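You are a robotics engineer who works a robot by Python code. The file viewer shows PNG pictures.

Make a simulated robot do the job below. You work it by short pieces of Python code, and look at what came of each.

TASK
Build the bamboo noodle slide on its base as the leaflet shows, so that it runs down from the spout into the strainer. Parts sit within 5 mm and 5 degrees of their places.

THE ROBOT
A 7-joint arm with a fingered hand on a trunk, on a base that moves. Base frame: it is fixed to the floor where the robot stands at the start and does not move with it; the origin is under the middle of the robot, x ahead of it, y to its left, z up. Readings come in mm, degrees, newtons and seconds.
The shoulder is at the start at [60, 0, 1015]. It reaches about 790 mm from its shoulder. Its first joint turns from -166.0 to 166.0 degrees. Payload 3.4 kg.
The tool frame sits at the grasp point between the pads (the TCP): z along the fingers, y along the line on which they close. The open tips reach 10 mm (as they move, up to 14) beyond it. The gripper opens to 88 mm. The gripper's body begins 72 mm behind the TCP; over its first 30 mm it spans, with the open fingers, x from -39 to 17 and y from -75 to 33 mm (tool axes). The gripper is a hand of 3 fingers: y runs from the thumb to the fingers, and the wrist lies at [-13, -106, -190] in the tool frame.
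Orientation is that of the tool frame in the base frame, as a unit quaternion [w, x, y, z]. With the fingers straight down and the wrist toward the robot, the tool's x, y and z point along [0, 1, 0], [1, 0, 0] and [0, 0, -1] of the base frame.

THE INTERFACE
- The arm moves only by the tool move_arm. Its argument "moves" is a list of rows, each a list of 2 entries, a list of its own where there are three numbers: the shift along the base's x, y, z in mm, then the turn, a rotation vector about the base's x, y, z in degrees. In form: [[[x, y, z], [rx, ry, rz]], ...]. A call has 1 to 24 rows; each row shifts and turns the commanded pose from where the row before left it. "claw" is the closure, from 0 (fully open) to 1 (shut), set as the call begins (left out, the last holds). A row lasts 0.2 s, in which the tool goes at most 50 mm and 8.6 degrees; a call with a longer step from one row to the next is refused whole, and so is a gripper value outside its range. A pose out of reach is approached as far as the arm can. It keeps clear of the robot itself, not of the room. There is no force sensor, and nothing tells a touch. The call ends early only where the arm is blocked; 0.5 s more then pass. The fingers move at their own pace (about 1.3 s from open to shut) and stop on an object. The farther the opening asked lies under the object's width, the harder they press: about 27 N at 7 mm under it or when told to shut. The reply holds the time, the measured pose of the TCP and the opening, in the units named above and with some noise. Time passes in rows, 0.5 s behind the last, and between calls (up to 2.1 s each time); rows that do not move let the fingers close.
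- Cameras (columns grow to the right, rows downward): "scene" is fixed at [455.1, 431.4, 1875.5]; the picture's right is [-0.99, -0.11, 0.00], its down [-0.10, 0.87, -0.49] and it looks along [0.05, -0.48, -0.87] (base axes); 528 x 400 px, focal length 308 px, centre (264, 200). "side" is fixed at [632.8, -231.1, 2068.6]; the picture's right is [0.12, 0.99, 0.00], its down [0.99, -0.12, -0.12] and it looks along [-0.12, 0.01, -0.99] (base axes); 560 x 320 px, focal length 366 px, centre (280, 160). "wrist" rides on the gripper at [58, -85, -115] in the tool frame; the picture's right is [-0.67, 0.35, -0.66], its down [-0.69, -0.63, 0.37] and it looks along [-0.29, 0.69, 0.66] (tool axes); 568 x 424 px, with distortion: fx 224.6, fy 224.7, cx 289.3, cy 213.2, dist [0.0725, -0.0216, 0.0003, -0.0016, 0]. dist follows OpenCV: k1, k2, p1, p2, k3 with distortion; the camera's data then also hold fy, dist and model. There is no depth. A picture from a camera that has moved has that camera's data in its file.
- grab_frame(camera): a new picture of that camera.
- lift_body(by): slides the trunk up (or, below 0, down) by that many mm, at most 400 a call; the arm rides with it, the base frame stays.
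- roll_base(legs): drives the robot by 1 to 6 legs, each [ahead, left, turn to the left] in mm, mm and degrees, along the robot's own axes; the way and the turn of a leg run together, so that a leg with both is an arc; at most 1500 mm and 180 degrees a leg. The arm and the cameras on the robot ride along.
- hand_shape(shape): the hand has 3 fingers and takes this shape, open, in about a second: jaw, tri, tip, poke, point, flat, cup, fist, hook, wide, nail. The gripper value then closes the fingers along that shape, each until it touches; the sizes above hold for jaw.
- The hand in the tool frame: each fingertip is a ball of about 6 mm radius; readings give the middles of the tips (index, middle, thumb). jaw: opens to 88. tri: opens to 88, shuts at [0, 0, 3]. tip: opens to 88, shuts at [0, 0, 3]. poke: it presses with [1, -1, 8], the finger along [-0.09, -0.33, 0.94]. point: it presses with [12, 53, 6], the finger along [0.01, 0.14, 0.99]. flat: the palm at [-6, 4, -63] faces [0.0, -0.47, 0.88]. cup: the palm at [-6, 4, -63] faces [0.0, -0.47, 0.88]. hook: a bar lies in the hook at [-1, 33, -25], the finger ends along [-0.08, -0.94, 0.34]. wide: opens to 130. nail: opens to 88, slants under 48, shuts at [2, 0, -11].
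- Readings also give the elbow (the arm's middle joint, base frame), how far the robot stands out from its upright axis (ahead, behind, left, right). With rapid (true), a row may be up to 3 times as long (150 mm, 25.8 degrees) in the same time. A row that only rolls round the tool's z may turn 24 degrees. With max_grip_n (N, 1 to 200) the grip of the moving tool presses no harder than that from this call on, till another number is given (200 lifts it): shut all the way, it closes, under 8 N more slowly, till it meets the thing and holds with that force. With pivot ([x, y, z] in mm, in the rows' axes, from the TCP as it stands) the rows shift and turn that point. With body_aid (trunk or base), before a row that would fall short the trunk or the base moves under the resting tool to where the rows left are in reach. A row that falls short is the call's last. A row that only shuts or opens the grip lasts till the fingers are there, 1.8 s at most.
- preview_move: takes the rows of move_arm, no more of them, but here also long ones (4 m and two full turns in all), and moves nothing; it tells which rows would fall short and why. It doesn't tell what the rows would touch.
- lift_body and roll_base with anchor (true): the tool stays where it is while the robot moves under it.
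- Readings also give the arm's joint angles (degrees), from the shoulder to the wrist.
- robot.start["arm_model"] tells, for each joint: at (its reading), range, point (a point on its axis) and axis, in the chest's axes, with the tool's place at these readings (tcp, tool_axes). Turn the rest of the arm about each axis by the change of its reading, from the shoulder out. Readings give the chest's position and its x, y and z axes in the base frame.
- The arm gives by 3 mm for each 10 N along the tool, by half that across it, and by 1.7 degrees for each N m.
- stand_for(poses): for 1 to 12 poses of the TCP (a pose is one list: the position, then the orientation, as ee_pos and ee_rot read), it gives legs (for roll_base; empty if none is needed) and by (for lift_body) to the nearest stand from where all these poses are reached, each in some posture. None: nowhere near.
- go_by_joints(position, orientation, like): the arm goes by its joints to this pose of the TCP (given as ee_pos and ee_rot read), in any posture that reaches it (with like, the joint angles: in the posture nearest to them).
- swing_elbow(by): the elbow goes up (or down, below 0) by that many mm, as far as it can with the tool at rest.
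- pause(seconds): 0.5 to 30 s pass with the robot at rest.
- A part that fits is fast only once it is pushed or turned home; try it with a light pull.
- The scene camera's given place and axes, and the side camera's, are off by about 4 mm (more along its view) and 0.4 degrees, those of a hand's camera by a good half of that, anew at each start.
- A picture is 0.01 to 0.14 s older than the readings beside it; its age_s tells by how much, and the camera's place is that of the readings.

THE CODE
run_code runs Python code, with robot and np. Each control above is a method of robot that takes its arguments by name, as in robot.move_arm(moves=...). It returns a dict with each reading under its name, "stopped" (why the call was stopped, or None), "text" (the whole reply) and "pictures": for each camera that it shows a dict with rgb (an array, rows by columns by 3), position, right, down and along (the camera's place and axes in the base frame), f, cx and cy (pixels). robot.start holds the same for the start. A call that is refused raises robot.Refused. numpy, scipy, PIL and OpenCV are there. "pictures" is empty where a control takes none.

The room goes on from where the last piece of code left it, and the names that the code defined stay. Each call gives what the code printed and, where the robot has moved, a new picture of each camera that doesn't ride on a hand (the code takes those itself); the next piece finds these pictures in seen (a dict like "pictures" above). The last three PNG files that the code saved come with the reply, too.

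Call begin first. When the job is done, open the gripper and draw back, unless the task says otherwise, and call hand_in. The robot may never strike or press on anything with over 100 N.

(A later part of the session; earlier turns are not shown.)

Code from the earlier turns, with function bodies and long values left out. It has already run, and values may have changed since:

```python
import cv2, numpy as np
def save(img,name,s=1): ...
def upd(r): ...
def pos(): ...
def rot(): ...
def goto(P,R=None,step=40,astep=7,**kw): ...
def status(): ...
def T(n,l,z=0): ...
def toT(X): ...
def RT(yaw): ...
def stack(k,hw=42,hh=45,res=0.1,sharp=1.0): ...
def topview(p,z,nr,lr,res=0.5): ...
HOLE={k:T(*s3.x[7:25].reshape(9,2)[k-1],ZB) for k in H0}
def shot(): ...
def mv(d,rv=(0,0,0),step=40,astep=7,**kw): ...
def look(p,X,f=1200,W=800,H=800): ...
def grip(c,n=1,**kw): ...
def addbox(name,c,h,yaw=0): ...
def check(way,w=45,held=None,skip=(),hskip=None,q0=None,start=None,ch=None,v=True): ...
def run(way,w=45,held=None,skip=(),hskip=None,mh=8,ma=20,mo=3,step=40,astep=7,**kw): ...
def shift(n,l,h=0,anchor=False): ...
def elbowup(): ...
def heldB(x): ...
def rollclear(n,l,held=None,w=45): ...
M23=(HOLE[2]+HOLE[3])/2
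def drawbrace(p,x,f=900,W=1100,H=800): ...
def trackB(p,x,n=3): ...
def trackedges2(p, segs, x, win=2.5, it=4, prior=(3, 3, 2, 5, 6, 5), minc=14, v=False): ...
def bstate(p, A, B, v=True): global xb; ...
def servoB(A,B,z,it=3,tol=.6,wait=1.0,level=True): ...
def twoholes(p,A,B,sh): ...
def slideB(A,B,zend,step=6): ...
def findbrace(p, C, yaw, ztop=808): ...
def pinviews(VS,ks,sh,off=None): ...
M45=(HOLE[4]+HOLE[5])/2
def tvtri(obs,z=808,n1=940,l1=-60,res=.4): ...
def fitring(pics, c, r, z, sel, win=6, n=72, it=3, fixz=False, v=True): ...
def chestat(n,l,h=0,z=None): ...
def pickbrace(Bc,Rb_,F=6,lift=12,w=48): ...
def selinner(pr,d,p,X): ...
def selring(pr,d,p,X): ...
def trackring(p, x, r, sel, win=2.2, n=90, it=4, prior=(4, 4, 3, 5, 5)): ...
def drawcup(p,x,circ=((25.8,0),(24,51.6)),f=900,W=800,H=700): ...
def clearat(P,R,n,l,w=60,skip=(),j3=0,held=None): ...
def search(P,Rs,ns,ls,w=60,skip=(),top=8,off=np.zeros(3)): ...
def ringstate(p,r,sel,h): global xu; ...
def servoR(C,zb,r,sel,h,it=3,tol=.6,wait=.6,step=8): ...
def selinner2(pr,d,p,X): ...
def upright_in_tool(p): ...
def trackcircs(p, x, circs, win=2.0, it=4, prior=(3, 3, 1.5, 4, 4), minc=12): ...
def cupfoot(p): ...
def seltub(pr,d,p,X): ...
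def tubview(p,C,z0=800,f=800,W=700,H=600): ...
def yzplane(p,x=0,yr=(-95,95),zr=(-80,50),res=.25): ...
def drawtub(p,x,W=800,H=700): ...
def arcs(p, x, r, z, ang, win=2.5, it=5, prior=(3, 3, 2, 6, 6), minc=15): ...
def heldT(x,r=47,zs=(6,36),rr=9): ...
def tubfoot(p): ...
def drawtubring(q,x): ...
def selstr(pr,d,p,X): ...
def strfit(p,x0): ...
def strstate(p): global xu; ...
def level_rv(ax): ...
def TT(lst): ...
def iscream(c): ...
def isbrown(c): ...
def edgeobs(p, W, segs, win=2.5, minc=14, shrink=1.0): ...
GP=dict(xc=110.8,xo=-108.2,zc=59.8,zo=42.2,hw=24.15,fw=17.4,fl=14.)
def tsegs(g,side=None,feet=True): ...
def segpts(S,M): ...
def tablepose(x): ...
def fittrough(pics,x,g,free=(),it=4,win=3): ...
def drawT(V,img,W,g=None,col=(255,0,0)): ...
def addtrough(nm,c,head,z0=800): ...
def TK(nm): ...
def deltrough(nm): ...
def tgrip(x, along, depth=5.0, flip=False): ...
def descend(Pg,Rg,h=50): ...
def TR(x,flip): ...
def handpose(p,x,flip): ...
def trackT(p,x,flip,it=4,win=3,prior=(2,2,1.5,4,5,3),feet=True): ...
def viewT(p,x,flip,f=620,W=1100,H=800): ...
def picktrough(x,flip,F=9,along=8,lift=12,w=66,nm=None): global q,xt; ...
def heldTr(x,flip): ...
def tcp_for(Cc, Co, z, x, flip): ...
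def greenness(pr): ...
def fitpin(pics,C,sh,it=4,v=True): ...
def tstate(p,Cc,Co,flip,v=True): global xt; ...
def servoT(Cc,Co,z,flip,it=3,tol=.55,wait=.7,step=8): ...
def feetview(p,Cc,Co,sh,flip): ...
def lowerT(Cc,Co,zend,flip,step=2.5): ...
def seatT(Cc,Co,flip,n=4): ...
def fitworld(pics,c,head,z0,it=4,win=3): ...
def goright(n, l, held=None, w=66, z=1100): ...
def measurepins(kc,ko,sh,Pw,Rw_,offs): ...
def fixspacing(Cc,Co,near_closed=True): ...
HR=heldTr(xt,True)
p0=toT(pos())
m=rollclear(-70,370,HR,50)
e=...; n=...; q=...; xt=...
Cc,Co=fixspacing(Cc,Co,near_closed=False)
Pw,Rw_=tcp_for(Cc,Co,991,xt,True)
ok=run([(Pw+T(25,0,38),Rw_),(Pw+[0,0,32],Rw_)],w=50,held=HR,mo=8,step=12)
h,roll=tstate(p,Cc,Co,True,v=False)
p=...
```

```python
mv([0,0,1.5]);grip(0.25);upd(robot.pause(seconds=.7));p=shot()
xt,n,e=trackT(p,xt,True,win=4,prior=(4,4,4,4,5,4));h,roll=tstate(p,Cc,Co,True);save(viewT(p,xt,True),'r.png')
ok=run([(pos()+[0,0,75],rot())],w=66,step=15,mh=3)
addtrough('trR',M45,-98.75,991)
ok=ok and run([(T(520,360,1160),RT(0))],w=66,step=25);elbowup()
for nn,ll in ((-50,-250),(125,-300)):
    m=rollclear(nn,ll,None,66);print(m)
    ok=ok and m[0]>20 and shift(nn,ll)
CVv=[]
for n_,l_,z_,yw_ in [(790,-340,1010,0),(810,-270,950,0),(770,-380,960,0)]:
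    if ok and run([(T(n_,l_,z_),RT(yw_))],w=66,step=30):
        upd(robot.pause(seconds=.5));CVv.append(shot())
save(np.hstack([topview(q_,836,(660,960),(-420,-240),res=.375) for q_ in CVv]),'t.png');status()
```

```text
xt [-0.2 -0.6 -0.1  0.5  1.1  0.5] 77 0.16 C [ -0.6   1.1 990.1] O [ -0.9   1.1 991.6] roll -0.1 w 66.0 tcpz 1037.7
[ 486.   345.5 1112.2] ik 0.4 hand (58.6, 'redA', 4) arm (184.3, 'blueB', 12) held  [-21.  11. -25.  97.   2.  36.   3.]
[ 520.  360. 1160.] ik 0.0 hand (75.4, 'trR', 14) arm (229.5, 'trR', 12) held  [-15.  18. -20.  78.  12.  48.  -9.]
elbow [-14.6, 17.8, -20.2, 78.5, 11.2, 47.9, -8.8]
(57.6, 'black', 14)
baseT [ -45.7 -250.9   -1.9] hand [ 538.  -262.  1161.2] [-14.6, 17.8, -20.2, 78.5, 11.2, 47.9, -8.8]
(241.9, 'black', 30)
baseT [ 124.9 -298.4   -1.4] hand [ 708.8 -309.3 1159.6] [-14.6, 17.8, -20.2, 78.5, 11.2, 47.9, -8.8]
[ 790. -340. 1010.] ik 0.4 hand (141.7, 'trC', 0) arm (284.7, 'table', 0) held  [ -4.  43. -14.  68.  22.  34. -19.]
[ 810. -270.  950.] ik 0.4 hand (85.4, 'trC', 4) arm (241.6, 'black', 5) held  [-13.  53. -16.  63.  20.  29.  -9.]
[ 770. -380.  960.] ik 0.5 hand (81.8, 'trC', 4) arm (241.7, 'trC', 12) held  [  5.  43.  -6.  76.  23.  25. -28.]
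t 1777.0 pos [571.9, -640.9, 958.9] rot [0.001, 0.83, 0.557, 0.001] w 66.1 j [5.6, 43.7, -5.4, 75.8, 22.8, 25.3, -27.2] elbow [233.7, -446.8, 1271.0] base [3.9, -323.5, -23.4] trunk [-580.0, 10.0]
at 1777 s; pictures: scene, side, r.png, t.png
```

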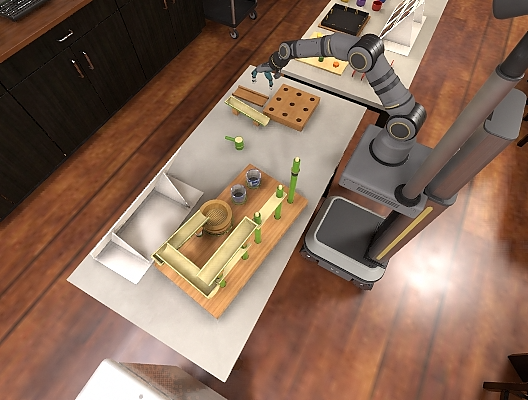

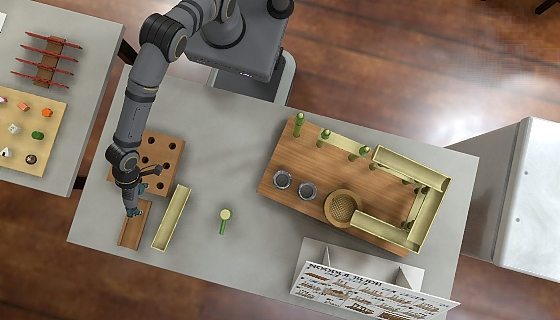

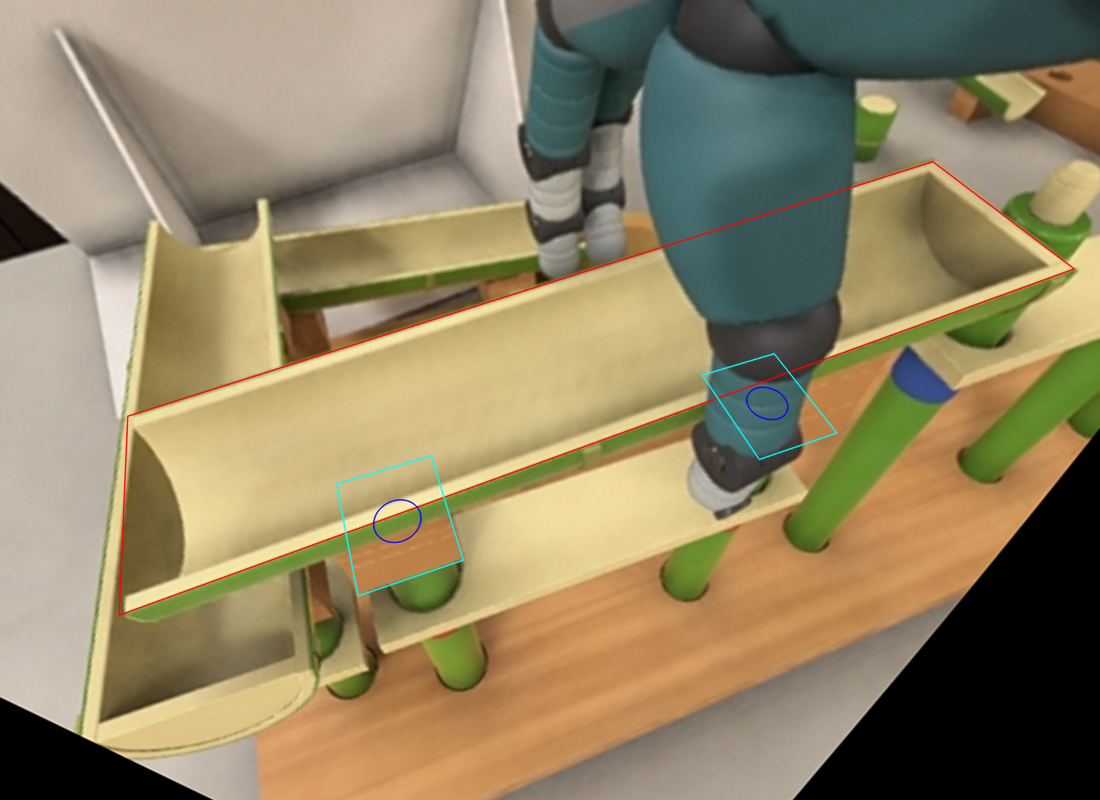

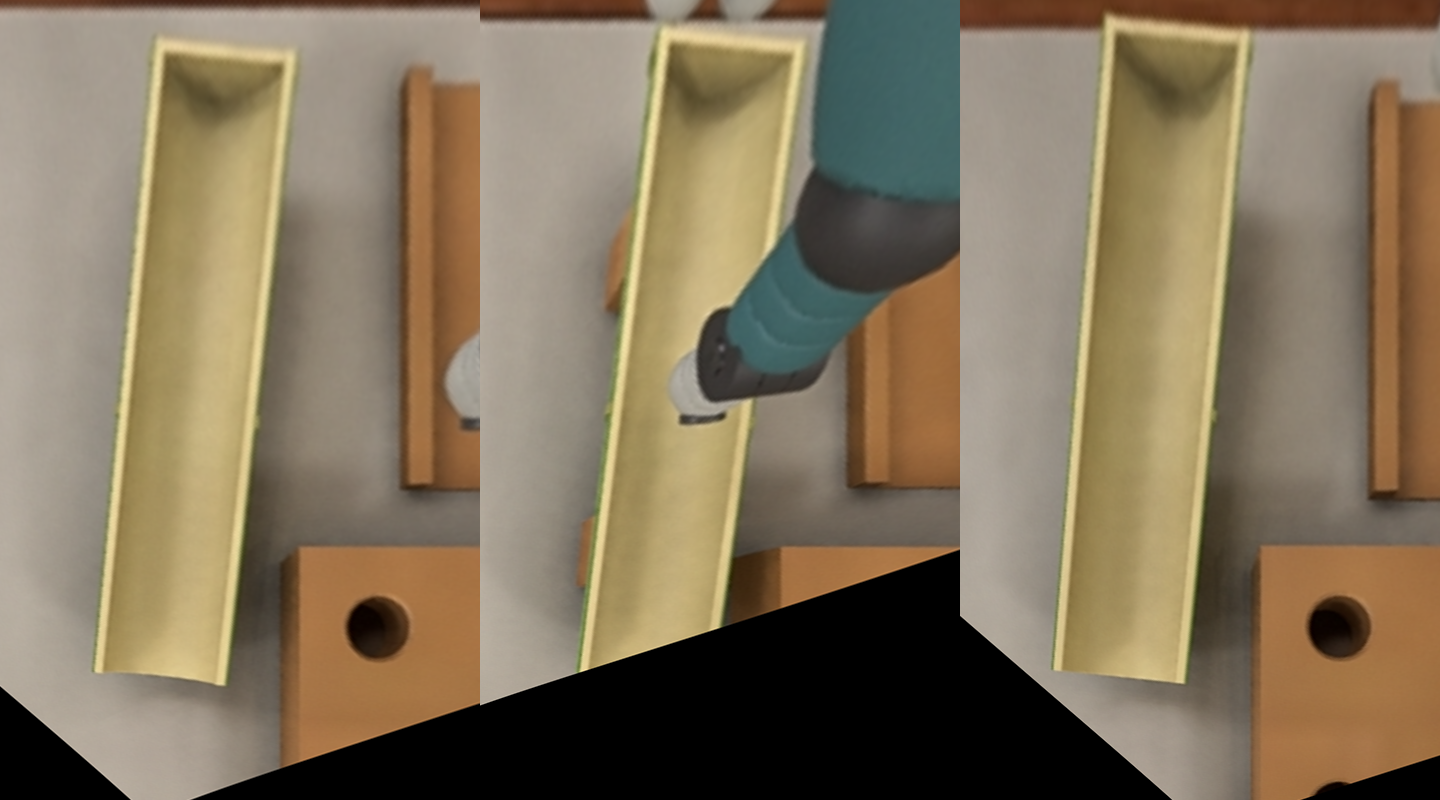

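```python
xC,gC,n,e=fittrough(CVv,[815,-311.5,-6],GP,win=4);print(xC,n,e)
x_,gC,n,e=fittrough(CVv,xC,GP,('xc','xo','zc','zo','hw'));print(x_,{k:round(float(v),2) for k,v in gC.items()},n,e)
addtrough('trC',T(*xC[:2]),xC[2])
addbox('rack',T(655,-457.5,818),[100,105,18],0);addbox('channel',T(856,-435,808),[80,42,9],0)
Pg,Rg=tgrip(xC,-90,depth=4,flip=True)
uC=T(np.cos(np.radians(xC[2])),np.sin(np.radians(xC[2])))
way=[(T(700,-320,980),RT(45)),(Pg+[0,0,90],Rg)]
o=check(way+[(Pg,Rg),(Pg-135*uC+T(0,20),Rg)],w=59,skip=TK('trC'))
V=look(CVv[1],T(xC[0],xC[1],840),f=750,W=800,H=800);save(drawT(V,np.ascontiguousarray(V['rgb']),tablepose(xC)),'t.png')
```

```text
[ 814.5 -310.6   -5.7] 224 0.27
[ 814.6 -310.7   -5.7] {'xc': 109.59, 'xo': -109.52, 'zc': 59.97, 'zo': 41.05, 'hw': 24.17, 'fw': 17.5, 'fl': 14.0} 224 0.22
[ 700. -320.  980.] ik 0.6 hand (114.7, 'rack', 14) arm (262.3, 'rack', 12) held  [ 27.  37.  22.  85.  27.  42. -76.]
[ 723.8 -301.1  932.1] ik 0.6 hand (87.5, 'rack', 14) arm (233.9, 'rack', 12) held  [ 20.  66.  25.  45.  15.  75. -98.]
[ 723.8 -301.1  842.1] ik 0.3 hand (8.6, 'rack', 14) arm (143.9, 'rack', 12) held  [  19.   77.   24.   41.   14.   69. -103.]
[ 589.4 -267.8  842.1] ik 0.6 hand (12.2, 'rack', 14) arm (143.9, 'rack', 12) held  [  34.   50.   31.  100.   20.   41. -114.]
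at 1777 s; pictures: t.png
```

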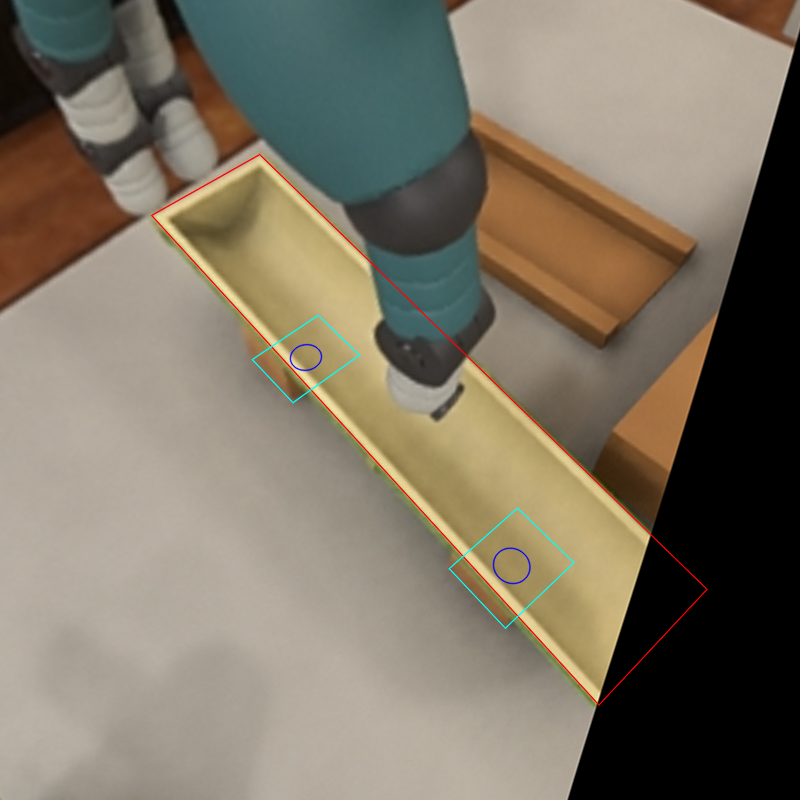

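```python
ok=run(way,w=59,claw=.33,step=25);elbowup()
ok=ok and run([(Pg+[0,0,50],Rg)],w=59)
if ok:
    p=descend(Pg,Rg)
    grip(1.0,max_grip_n=8);upd(robot.pause(seconds=.7));q=shot();print(q['w'],q['tips'].tolist())
    if 38<q['w']<55:
        for k in (1,2,3):
            r=goto(Pg-45*k*uC+T(0,3*k,.5),Rg,step=6);q=shot();print(q['w'],toT(q['P']))
            if r['stopped'] or q['w']<36: break
    grip(.3);mv([0,0,70],step=15)
    xC2=xC+np.r_[toT(-135*uC)[:2]+[0,6],0];addtrough('trC',T(*xC2[:2]),xC2[2])
    run([(T(xC2[0]+10,xC2[1]+10,960),Rg)],w=62);upd(robot.pause(seconds=.5));p=shot()
    xC2,_,n,e=fittrough([p],xC2,GP,win=6);xC2,_,n,e=fittrough([p],xC2,GP,win=3);print(xC2,n,e)
    V=look(p,T(xC2[0],xC2[1],840),f=750,W=1000,H=700);save(drawT(V,np.ascontiguousarray(V['rgb']),tablepose(xC2)),'t.png')
```

```text
[ 700. -320.  980.] ik 0.6 hand (103.7, 'trC', 0) arm (262.3, 'rack', 12) held  [ 27.  37.  22.  85.  27.  42. -76.]
[ 723.8 -301.1  932.1] ik 0.6 hand (77.2, 'trC', 4) arm (233.9, 'rack', 12) held  [ 20.  66.  25.  45.  15.  75. -98.]
elbow [19.0, 65.8, 23.4, 44.9, 16.3, 74.9, -99.1]
[ 723.8 -301.1  892.1] ik 0.4 hand (38.0, 'trC', 4) arm (193.9, 'rack', 12) held  [  19.   70.   23.   45.   16.   71. -101.]
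at grip [-0.5 -0.6  0.1] [0.1 0.1 0.1]
43.2 [[4.6, 27.9, 4.0], [-10.2, 28.4, 2.7], [-0.7, -27.2, 3.7]]
43.2 [ 678.5 -292.5  841.6]
43.2 [ 635.1 -287.8  841.8]
43.2 [ 590.5 -279.2  842.9]
[ 690.1 -281.3  960. ] ik 0.6 hand (63.7, 'trC', 14) arm (219.9, 'rack', 12) held  [ 23.  52.  26.  65.  18.  68. -99.]
[ 681.  -289.6   -6.7] 76 0.31
at 1798 s; pictures: scene, side, t.png
```

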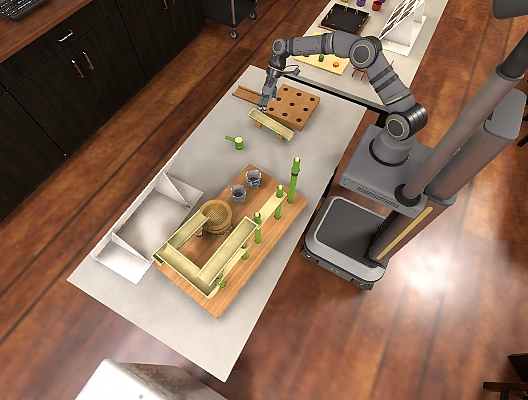

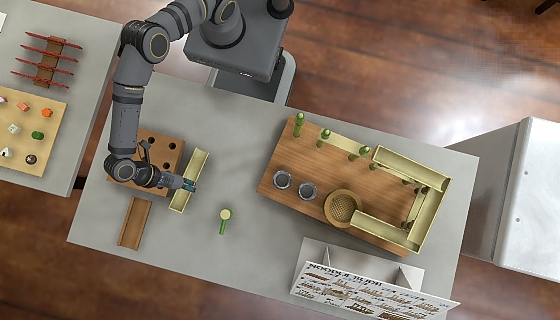

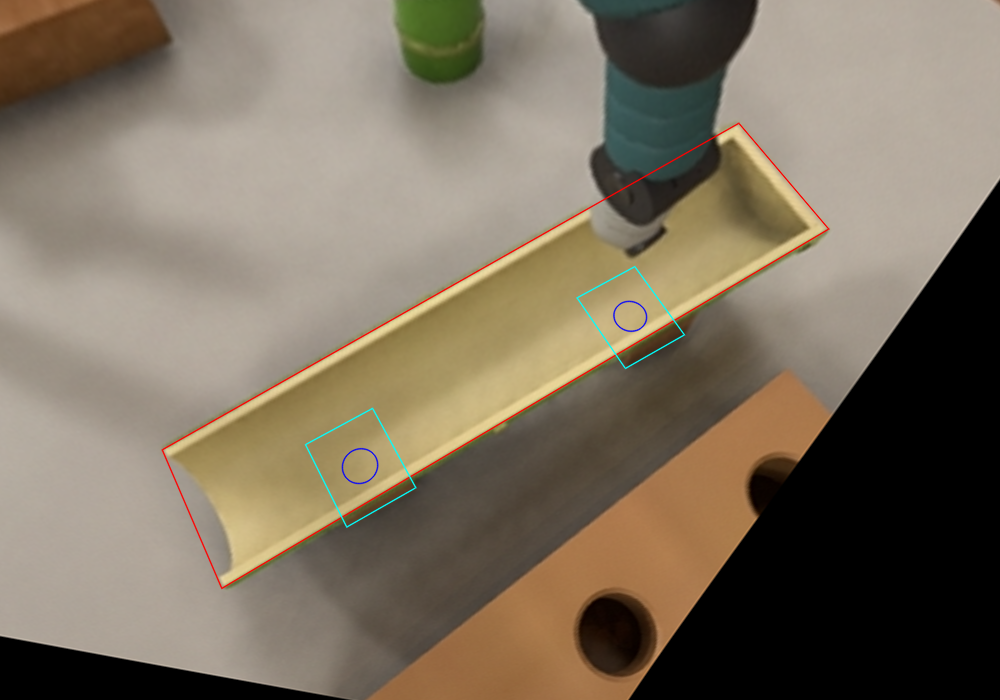

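```python
xC=xC2;addtrough('trC',T(*xC[:2]),xC[2])
ok=picktrough(xC,True,nm='trC');print(ok)
save(viewT(q,xt,True),'t.png')
if ok:
    deltrough('trC');HR=heldTr(xt,True);p0=toT(pos())
    ok=run([(T(p0[0],p0[1],920),rot())],w=50,held=HR,mh=2,mo=2,step=12)
    ok=ok and run([(T(660,-270,1030),RT(70)),(T(680,-290,1120),RT(30)),(T(690,-298,1200),RT(-5))],w=50,held=HR,step=20,astep=4)
    elbowup();q=shot();xt,n,e=trackT(q,xt,True,win=4);print(xt,n,e,q['w'])
    Pw,Rw_=tcp_for(HOLE[2],HOLE[3],1043,xt,True)
    print(toT(Pw),clearat(Pw,Rw_,-70,180,66),rollclear(-20,-280,HR,50));status()
```

```text
[ 687.8 -289.9  899.8] ik 0.3 hand (38.0, 'trC', 4) arm (196.7, 'trC', 12) held  [  24.   58.   26.   67.   17.   62. -103.]
[ 687.8 -289.9  849.8] ik 0.4 hand (18.6, 'rack', 14) arm (150.1, 'trC', 12) held  [  24.   65.   25.   65.   17.   58. -106.]
at grip [ 0.1 -0.9 -0.4] [-0.1  0.   0.1]
expected [-1.   0.3  2.4 -0.1  0.   0.1]
[-1.  -2.1  2.1  0.5  0.2  0.5] 80 0.1 41.7 [[5.5, 25.0, 4.1], [-8.7, 25.1, 3.2], [-0.1, -30.2, 3.0]]
[-1.2 -2.2  1.7  1.2  0.5  0.5] 80 0.13 40.9
[-1.2 -2.1  1.7  1.1  0.5  0.5] 84 0.16 40.9
True
[ 688.9 -290.5  920. ] ik 0.5 hand (45.7, 'rack', 14) arm (183.6, 'rack', 12) held (31.1, 'table', 57) [  24.   56.   26.   67.   17.   64. -101.]
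[ 660. -270. 1030.] ik 0.6 hand (94.8, 'rack', 14) arm (236.7, 'rack', 12) held (62.8, 'rack', 55) [ 28.  33.  29.  84.  24.  59. -87.]
[ 680. -290. 1120.] ik 0.6 hand (199.7, 'rack', 14) arm (284.7, 'table', 0) held (158.5, 'rack', 55) [ 22.  17.  20.  87.  20.  48. -46.]
[ 690. -298. 1200.] ik 0.0 hand (287.9, 'rack', 14) arm (284.7, 'table', 0) held (243.7, 'rack', 57) [ 7. 13. 10. 77. -7. 54.  8.]
[-1.2 -2.5  1.2 -0.2 -0.5  0.3] 94 0.1 42.3
[ 458.8  152.8 1091.2] (np.float64(1.7488050395150502e-12), (51.7, 'blueA', 4), (174.0, 'black', 12), array([  4.1,   5.8,   0. , 105.5,  -4.3,  32. ,   7.5])) (205.6, 'black', 47)
t 1816.0 pos [528.0, -534.8, 1198.8] rot [-0.001, 0.852, 0.523, 0.002] w 42.3 j [6.9, 13.1, 10.1, 76.7, -6.8, 53.6, 7.8] elbow [137.2, -387.2, 1354.3] base [3.9, -323.5, -23.4] trunk [-580.0, 10.0]
at 1816 s; pictures: scene, side, t.png
```

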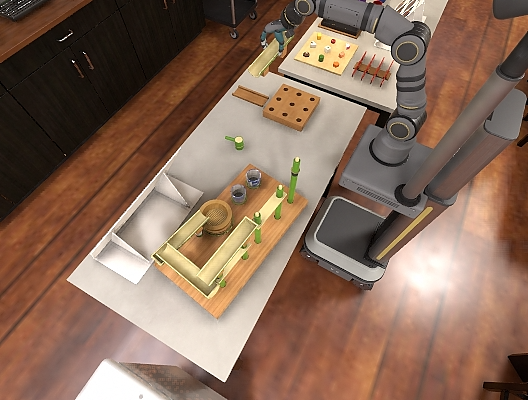

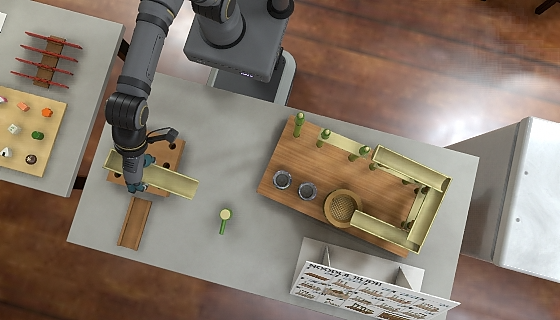

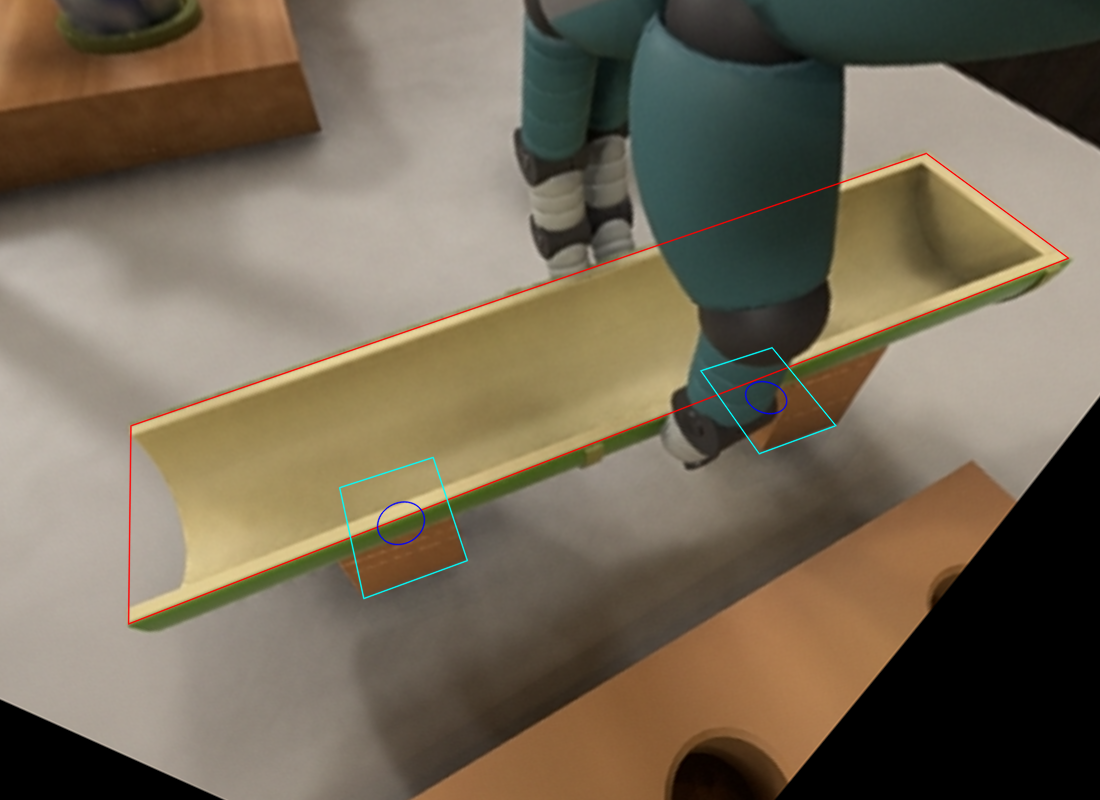

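```python
for nn,ll in ((-20,-270),(-30,180),(-90,180)):
    m=rollclear(nn,ll,HR,50);print(m)
    ok=ok and m[0]>20 and shift(nn,ll)
upd(robot.pause(seconds=1));q=shot();xt,n,e=trackT(q,xt,True,win=4);print(xt,n,e,q['w'])
Pw,Rw_=tcp_for(HOLE[2],HOLE[3],1043,xt,True)
o=check([(Pw+[0,0,70],Rw_),(Pw,Rw_)],w=66,held=HR,hskip=('blueA','blueB'))
if ok:
    Cc,Co,VS=measurepins(2,3,1043,Pw,Rw_,[T(55,-5,80),T(55,-15,42)])
    q=VS[-1];xt,n,e=trackT(q,xt,True);print(xt,n,e);save(viewT(q,xt,True),'t.png');status()
```

```text
(197.4, 'black', 47)
baseT [ -22.1 -267.6   -1.5] hand [ 545.5 -269.3 1199.4] [6.9, 13.1, 10.1, 76.7, -6.8, 53.6, 7.8]
(79.2, 'black', 102)
baseT [-33.7 160.8  -1.4] hand [ 539.2  165.7 1199.8] [6.9, 13.1, 10.0, 76.7, -6.8, 53.6, 7.8]
(92.4, 'blueA', 102)
baseT [-82.4 183.7  -1.4] hand [ 482.   184.4 1200.3] [6.9, 13.1, 10.1, 76.7, -6.8, 53.6, 7.8]
[-0.7 -2.4  1.5 -0.1 -0.7  0.4] 86 0.12 42.3
[ 458.6  152.3 1161.5] ik 0.5 hand (104.8, 'blueA', 4) arm (229.4, 'black', 12) held (43.0, 'black', 50) [10.  7.  8. 91. -4. 45.  7.]
[ 458.6  152.3 1091.5] ik 0.5 hand (51.7, 'blueA', 4) arm (173.7, 'black', 12) held (10.3, 'trR', 5) [ 10.   9.   8. 101.  -6.  33.   8.]
[ 513.6  147.3 1171.5] ik 0.5 hand (115.4, 'blueA', 14) arm (224.8, 'black', 12) held (70.8, 'blueA', 55) [ 9. 20.  8. 72. -7. 51.  7.]
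[ 513.6  137.3 1133.5] ik 0.6 hand (78.4, 'blueA', 14) arm (187.1, 'black', 12) held (40.9, 'black', 48) [10. 20.  8. 79. -6. 44.  6.]
pin off [0.11, -1.12] 26 0.13
pin off [0.46, -0.65] 31 0.1
pin off [0.44, -1.05] 25 0.23
pin off [0.81, -0.3] 31 0.12
pin off [0.26, -1.09] 51 0.19
pin off [0.67, -0.46] 62 0.22
spacing 120.67559386924313
[-1.1 -2.4  1.2  0.4 -1.2  0.5] 85 0.09
t 1826.4 pos [528.4, -65.3, 1133.4] rot [-0.005, 0.868, 0.497, 0.004] w 41.7 j [10.4, 20.9, 7.9, 78.3, -5.8, 44.2, 6.1] elbow [149.8, 111.2, 1340.6] base [-7.5, 201.2, -23.4] trunk [-580.0, 10.0]
at 1826 s; pictures: scene, side, pins.png, t.png
```

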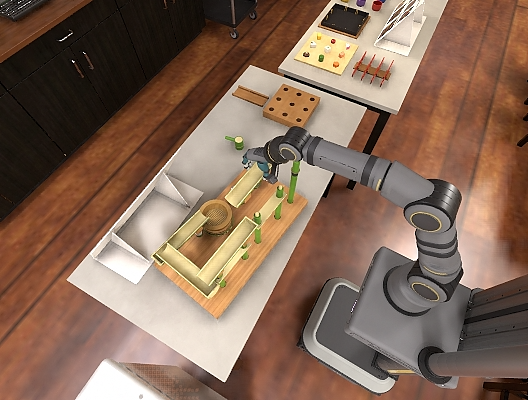

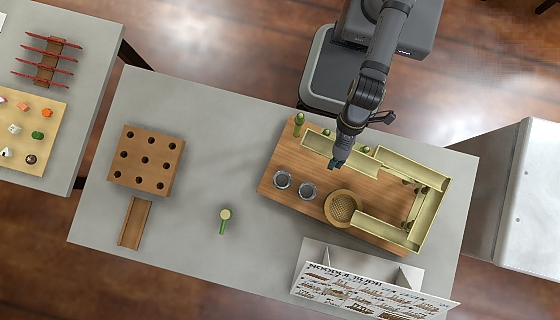

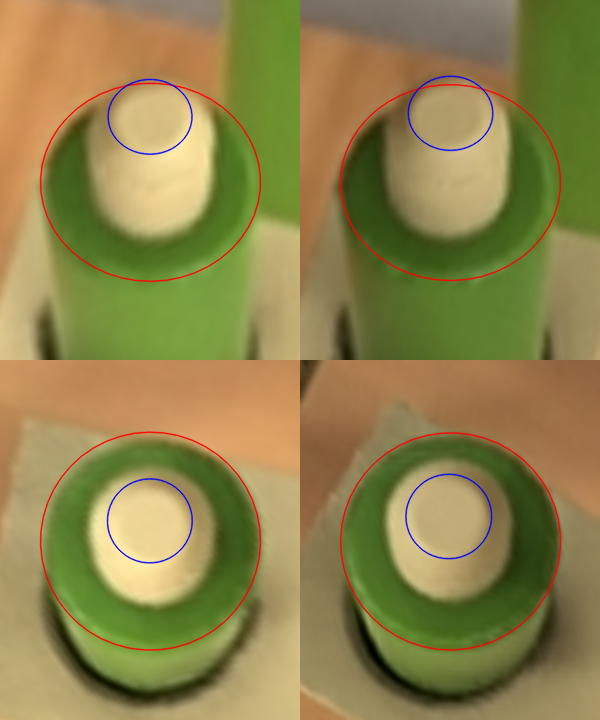

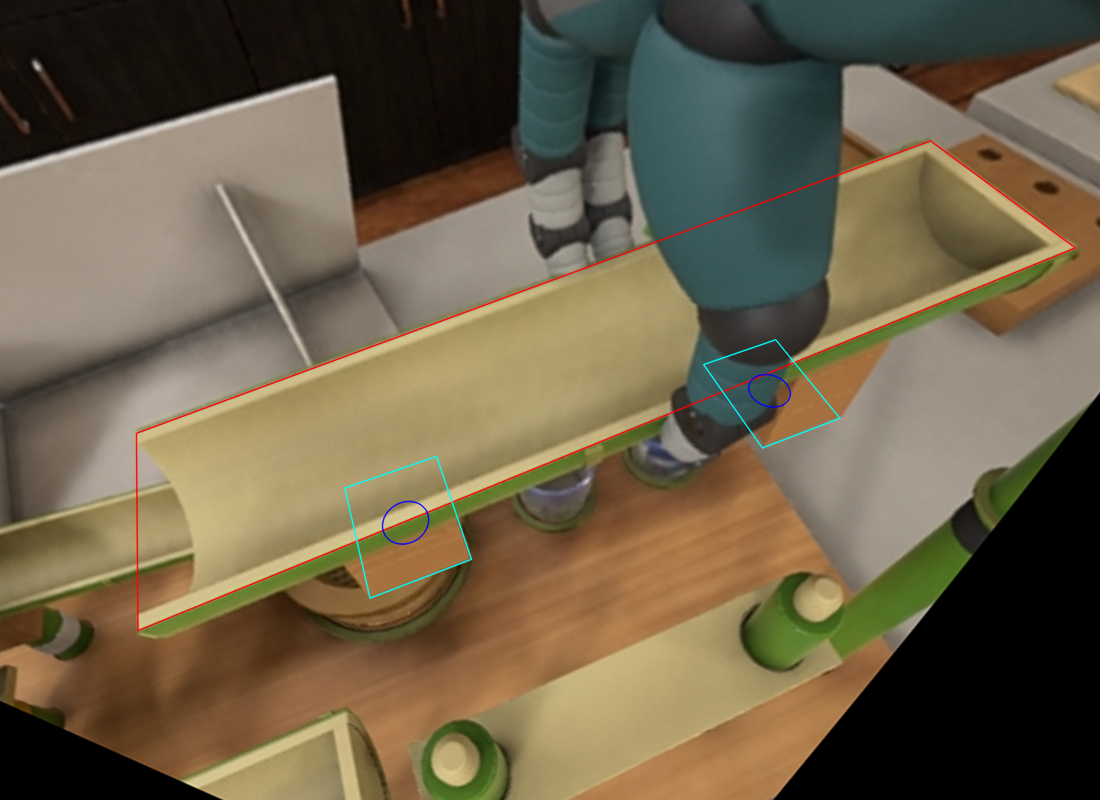

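```python
Cc,Co=fixspacing(Cc,Co,near_closed=False)
Pw,Rw_=tcp_for(Cc,Co,1043,xt,True)
ok=run([(Pw+T(25,0,38),Rw_),(Pw+[0,0,32],Rw_)],w=50,held=HR,mo=8,step=12)
if ok:
    p=servoT(Cc,Co,1061,True,it=4)
    save(feetview(p,Cc,Co,1043,True),'f.png')
```

```text
[ 484.1  152.1 1129.3] ik 0.0 hand (75.9, 'blueA', 14) arm (190.4, 'black', 12) held (19.5, 'blueA', 55) [10. 13.  8. 90. -6. 40.  8.]
[ 459.1  152.1 1123.3] ik 0.0 hand (70.1, 'blueA', 4) arm (196.8, 'black', 12) held (13.3, 'blueA', 57) [11.  8.  8. 98. -4. 37.  7.]
xt [-1.1 -2.3  1.2  0.3 -1.3  0.5] 85 0.09 C [   2.3    1.4 1076.4] O [   2.2    1.4 1075.8] roll 0.0 w 41.7 tcpz 1124.3
xt [-1.3 -2.3  1.3  0.4 -1.2  0.5] 78 0.09 C [  -0.8   -1.4 1060.3] O [  -1.    -1.4 1059.8] roll -0.0 w 41.7 tcpz 1108.4
xt [-1.4 -2.3  1.3  0.3 -1.4  0.2] 80 0.08 C [  -0.1   -0.1 1060.9] O [  -1.     0.  1060.7] roll -0.2 w 41.7 tcpz 1109.1
xt [-1.6 -2.3  1.3  0.3 -1.4  0.2] 81 0.08 C [   0.5   -0.5 1059.9] O [  -0.3   -0.4 1060.3] roll 0.2 w 41.7 tcpz 1108.4
at 1833 s; pictures: scene, side, f.png
```

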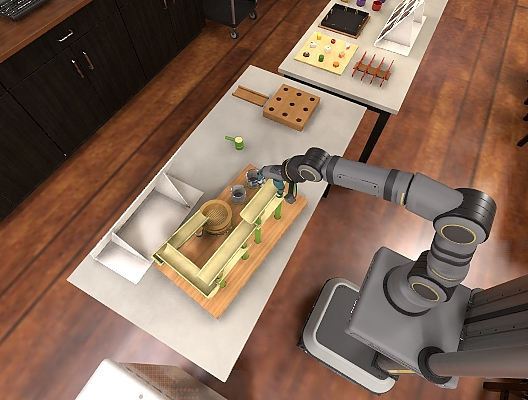

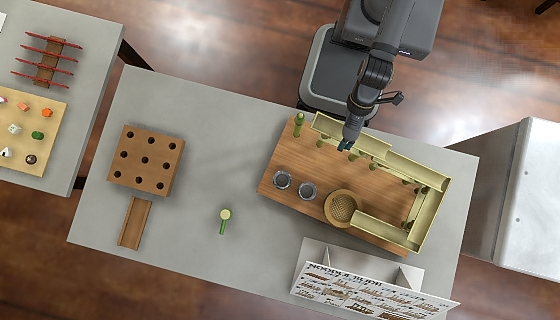

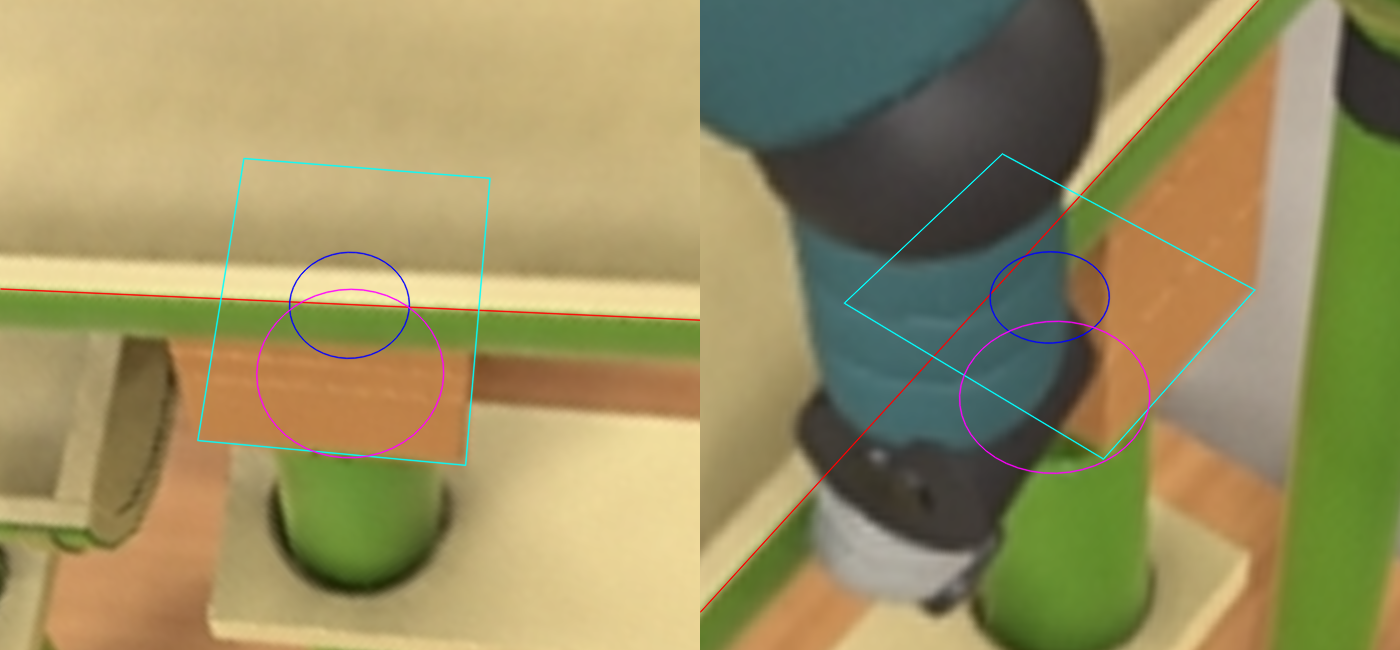

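```python
p=lowerT(Cc,Co,1043,True)
h,roll=tstate(p,Cc,Co,True,v=False)
if h[:,2].max()<1045: p=seatT(Cc,Co,True)
save(feetview(p,Cc,Co,1043,True),'f.png')
```

```text
xt [-1.7 -2.3  1.3  0.3 -1.3  0.1] 82 0.09 C [   0.5   -0.1 1057.2] O [  -0.4    0.1 1057.7] roll 0.2 w 41.7 tcpz 1105.8
xt [-1.5 -2.3  1.3  0.3 -1.4  0.2] 81 0.08 C [   0.1    1.2 1054.4] O [  -0.7    1.3 1054.9] roll 0.2 w 41.7 tcpz 1102.9
xt [-1.3 -2.4  1.2  0.3 -1.5  0.2] 81 0.09 C [   0.2    1.2 1052.3] O [  -0.6    1.3 1052.6] roll 0.1 w 41.7 tcpz 1100.7
xt [-1.6 -2.3  1.3  0.3 -1.4  0.2] 80 0.08 C [   0.8   -0.7 1050.2] O [   0.2   -0.6 1050.6] roll 0.2 w 41.7 tcpz 1098.7
xt [-1.6 -2.3  1.3  0.3 -1.5  0.1] 79 0.1 C [   1.2   -0.3 1049.4] O [   0.3   -0.2 1049.5] roll 0.2 w 41.7 tcpz 1097.8
xt [-1.5 -2.4  1.2  0.4 -1.6  0. ] 77 0.09 C [   0.8    0.3 1046. ] O [  -0.2    0.5 1046.1] roll 0.1 w 41.7 tcpz 1094.2
xt [-1.2 -2.4  1.1  0.4 -1.4  0.1] 81 0.13 C [   0.2    0.2 1044.8] O [  -0.7    0.3 1045.2] roll 0.1 w 41.7 tcpz 1093.1
xt [-1.1 -2.4  1.1  0.3 -1.2  0.1] 81 0.11 C [   0.3   -0.  1041.7] O [  -0.7    0.1 1042.5] roll 0.2 w 41.7 tcpz 1090.2
xt [-0.1 -2.4 -0.2  0.8 -1.7  0.6] 74 0.08 C [   0.2    0.9 1041.6] O [   0.4    0.9 1041.4] roll -0.3 w 41.0 tcpz 1088.3
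at 1840 s; pictures: scene, side, f.png
```

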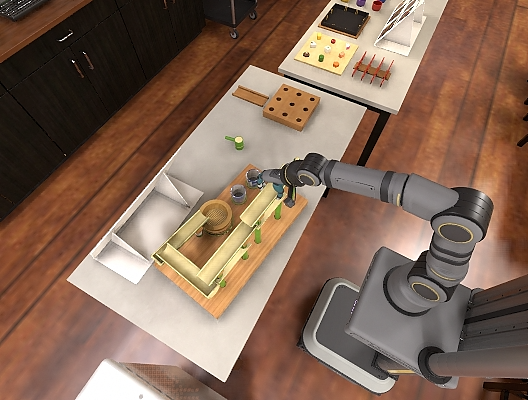

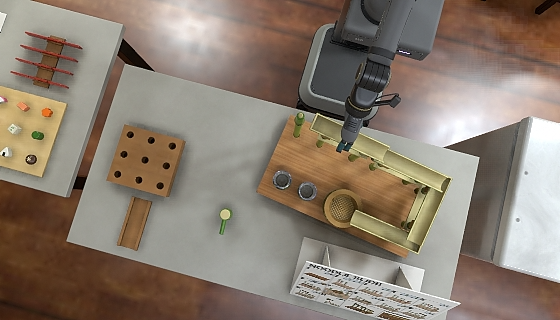

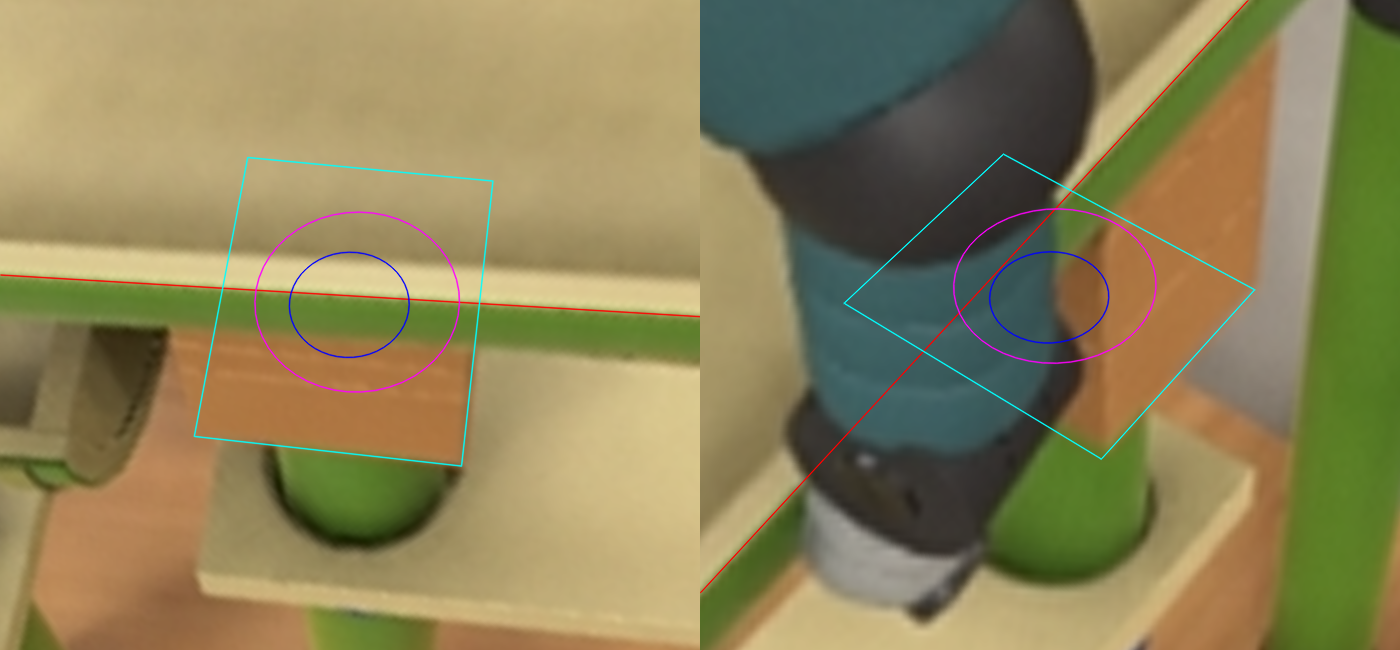

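```python
mv([0,0,1.3]);grip(0.25);upd(robot.pause(seconds=.7));p=shot()
xt,n,e=trackT(p,xt,True,win=4,prior=(4,4,4,4,5,4));h,roll=tstate(p,Cc,Co,True)
ok=run([(pos()+[0,0,80],rot())],w=66,step=15,mh=3)
addtrough('trBl',M23,-98.75,1042)
KV=[]
for n_,l_,z_ in [(490,40,1190),(480,-30,1170)]:
    if ok and run([(T(n_,l_,z_),RT(-8.75))],w=66,step=25):
        upd(robot.pause(seconds=.5));KV.append(shot());fitpin([KV[-1]],HOLE[1],1099)
K1=fitpin(KV,HOLE[1],1099)
save(np.hstack([stack(12),stack('top',hw=60)]),'p12.png');save(stack('fin',hw=75,hh=48),'pfin.png')
```

```text
xt [-0.5 -2.7  0.3  0.6 -1.7  0.7] 75 0.13 C [  -0.2    0.3 1041.3] O [   0.1    0.3 1041.2] roll -0.1 w 67.9 tcpz 1088.5
[ 459.3  151.3 1167.6] ik 0.4 hand (59.1, 'blueA', 4) arm (180.4, 'black', 12) held  [11.  7.  8. 91. -3. 45.  6.]
[ 490.   40. 1190.] ik 0.6 hand (66.7, 'trBl', 14) arm (216.6, 'black', 12) held  [ 21.  20.   5.  69.   5.  54. -11.]
pin off [0.68, -1.2] 31 0.12
[ 480.  -30. 1170.] ik 0.3 hand (52.4, 'black', 14) arm (201.8, 'black', 12) held  [ 29.  24.   5.  67.  11.  54. -22.]
pin off [1.07, -1.14] 31 0.12
pin off [0.85, -1.13] 62 0.27
at 1848 s; pictures: scene, side, pfin.png
```

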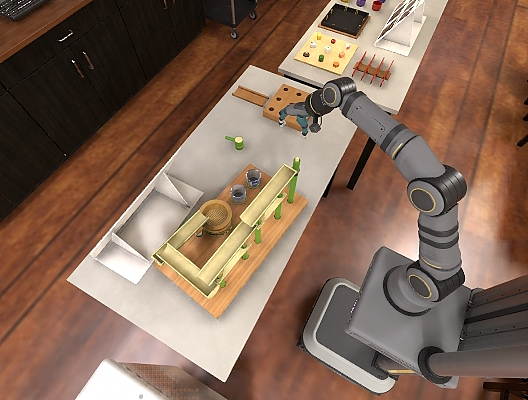

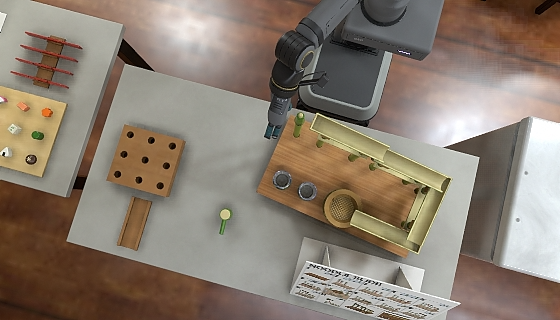

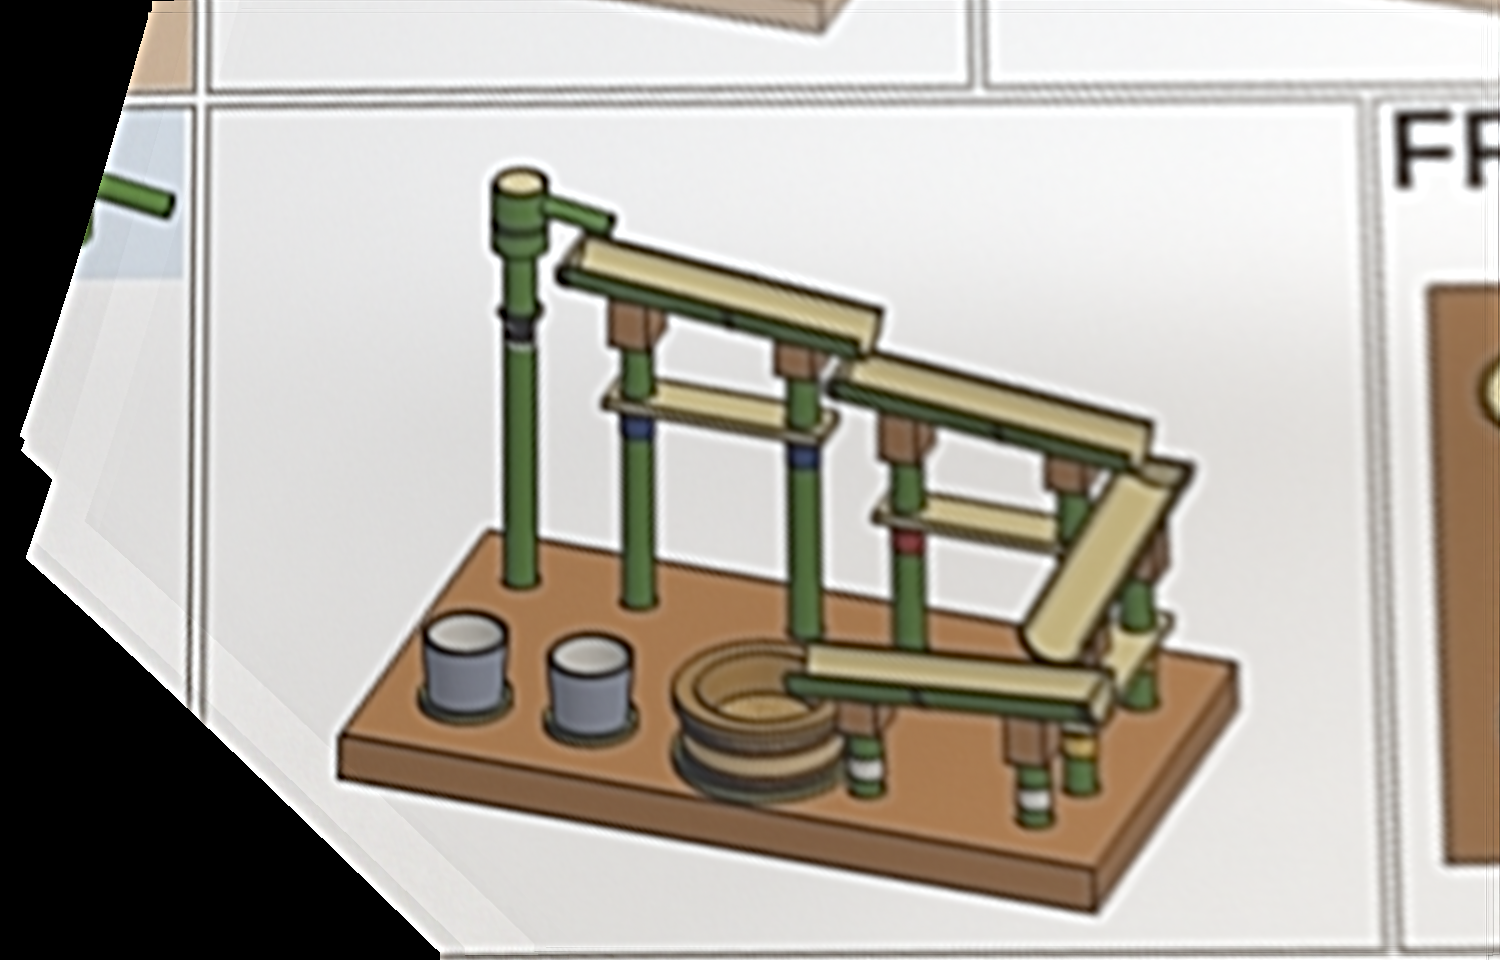

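```python
save(np.hstack([stack(12),stack('top',hw=62)]),'p12b.png')
ok=run([(T(490,120,1200),RT(0))],w=66,step=25);elbowup()
for nn,ll in ((-60,-200),(110,-200)):
    m=rollclear(nn,ll,None,66);print(m)
    ok=ok and m[0]>20 and shift(nn,ll)
SP=T(759.3,-142.7,0)
search(SP+[0,0,840],[(y,RT(y)) for y in (-60,-70,-80,-88)],(110,130),(-260,-200,-150),w=50,skip=('table','spout','nozzle'),top=24)
```

```text
[ 490.  120. 1200.] ik 0.2 hand (50.1, 'black', 14) arm (202.5, 'black', 12) held  [ 16.  16.   9.  72.   4.  55. -11.]
(76.7, 'black', 14)
baseT [ -64.7 -204.    -1.4] hand [ 513.2 -264.1 1201.1] [14.5, 17.0, 8.2, 71.3, 3.2, 55.1, -9.9]
(260.8, 'black', 35)
baseT [ 108.5 -203.9   -1.5] hand [ 689.7 -262.3 1201.4] [14.5, 17.0, 8.2, 71.3, 3.2, 55.1, -9.9]
(100.8, -60, 130, -260, (82.9, 'board'), (100.8, 'black'), [-22, 72, 0, 48, -43, 62, 104])
(85.1, -60, 130, -200, (82.9, 'board'), (85.1, 'black'), [-16, 66, 0, 60, -46, 54, 104])
(76.0, -70, 130, -200, (87.1, 'board'), (76.0, 'black'), [-16, 71, 0, 49, -42, 64, 107])
(75.3, -60, 110, -200, (82.9, 'board'), (75.3, 'black'), [-15, 72, 0, 49, -44, 58, 99])
(72.5, -60, 130, -150, (82.9, 'board'), (72.5, 'black'), [-10, 63, 0, 65, -49, 49, 102])
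(63.1, -70, 130, -150, (87.1, 'board'), (63.1, 'black'), [-11, 68, 0, 57, -44, 58, 106])
(60.7, -60, 110, -150, (82.9, 'board'), (60.7, 'black'), [-10, 68, 0, 55, -46, 52, 98])
(50.9, -80, 130, -150, (92.4, 'board'), (50.9, 'black'), [-12, 74, 0, 45, -40, 68, 109])
(50.4, -70, 110, -150, (87.1, 'board'), (50.4, 'black'), [-11, 74, 0, 44, -42, 62, 101])
at 1854 s; pictures: scene, side
```

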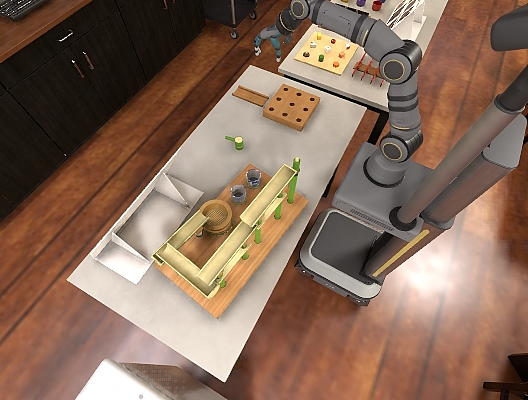

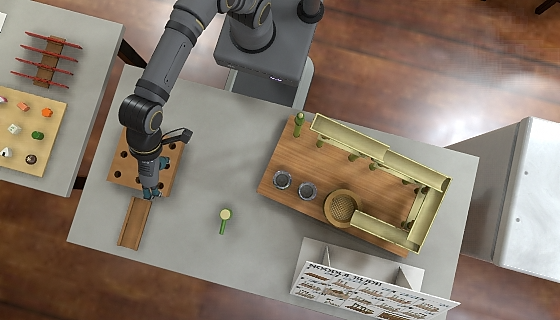

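```python
save(np.hstack([stack(12),stack('top',hw=62)]),'p12c.png',.75)
shift(130,-215)
SV=[]
for n_,l_,z_,yw_ in [(770,-200,960,0),(750,-215,880,-10),(770,-180,940,-50),(745,-175,900,-66)]:
    if run([(T(n_,l_,z_),RT(yw_))],w=50,step=30,claw=.42):
        if yw_<-40: elbowup()
        upd(robot.pause(seconds=.5));SV.append(shot())
save(np.hstack([look(q_,T(780,-142,830),f=3.2*np.linalg.norm(q_['position']-T(780,-142,830)),W=400,H=420)['rgb'] for q_ in SV]),'s.png');status()
```

```text
baseT [ 129.5 -211.7   -1.8] hand [ 708.3 -272.9 1201.3] [14.5, 17.0, 8.2, 71.3, 3.2, 55.1, -9.9]
[ 770. -200.  960.] ik 0.3 hand (106.2, 'spout', 14) arm (216.4, 'black', 2) held  [ 1. 39.  4. 83. -6. 21.  4.]
[ 750. -215.  880.] ik 0.0 hand (52.8, 'spout', 14) arm (175.3, 'black', 6) held  [-10.  46. -10.  90.  -5.   8.  19.]
[ 770. -180.  940.] ik 0.0 hand (49.9, 'spout', 14) arm (83.2, 'black', 5) held  [-38.  58. -43.  68.   4.  45.  64.]
elbow [-29.0, 53.7, -26.7, 67.3, -15.9, 46.2, 73.9]
[ 745. -175.  900.] ik 0.0 hand (40.0, 'spout', 14) arm (77.5, 'black', 5) held  [-34.  60. -30.  67. -14.  53.  91.]
elbow [-27.8, 57.9, -20.0, 65.3, -24.4, 55.6, 95.8]
t 1866.6 pos [627.6, -441.1, 899.2] rot [0.002, 1.0, 0.015, -0.001] w 52.3 j [-27.8, 57.9, -20.0, 65.3, -24.5, 55.6, 95.8] elbow [335.8, -263.4, 1218.3] base [40.8, -244.7, -23.8] trunk [-580.0, 10.0]
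at 1867 s; pictures: scene, side, p12c.png, s.png
```

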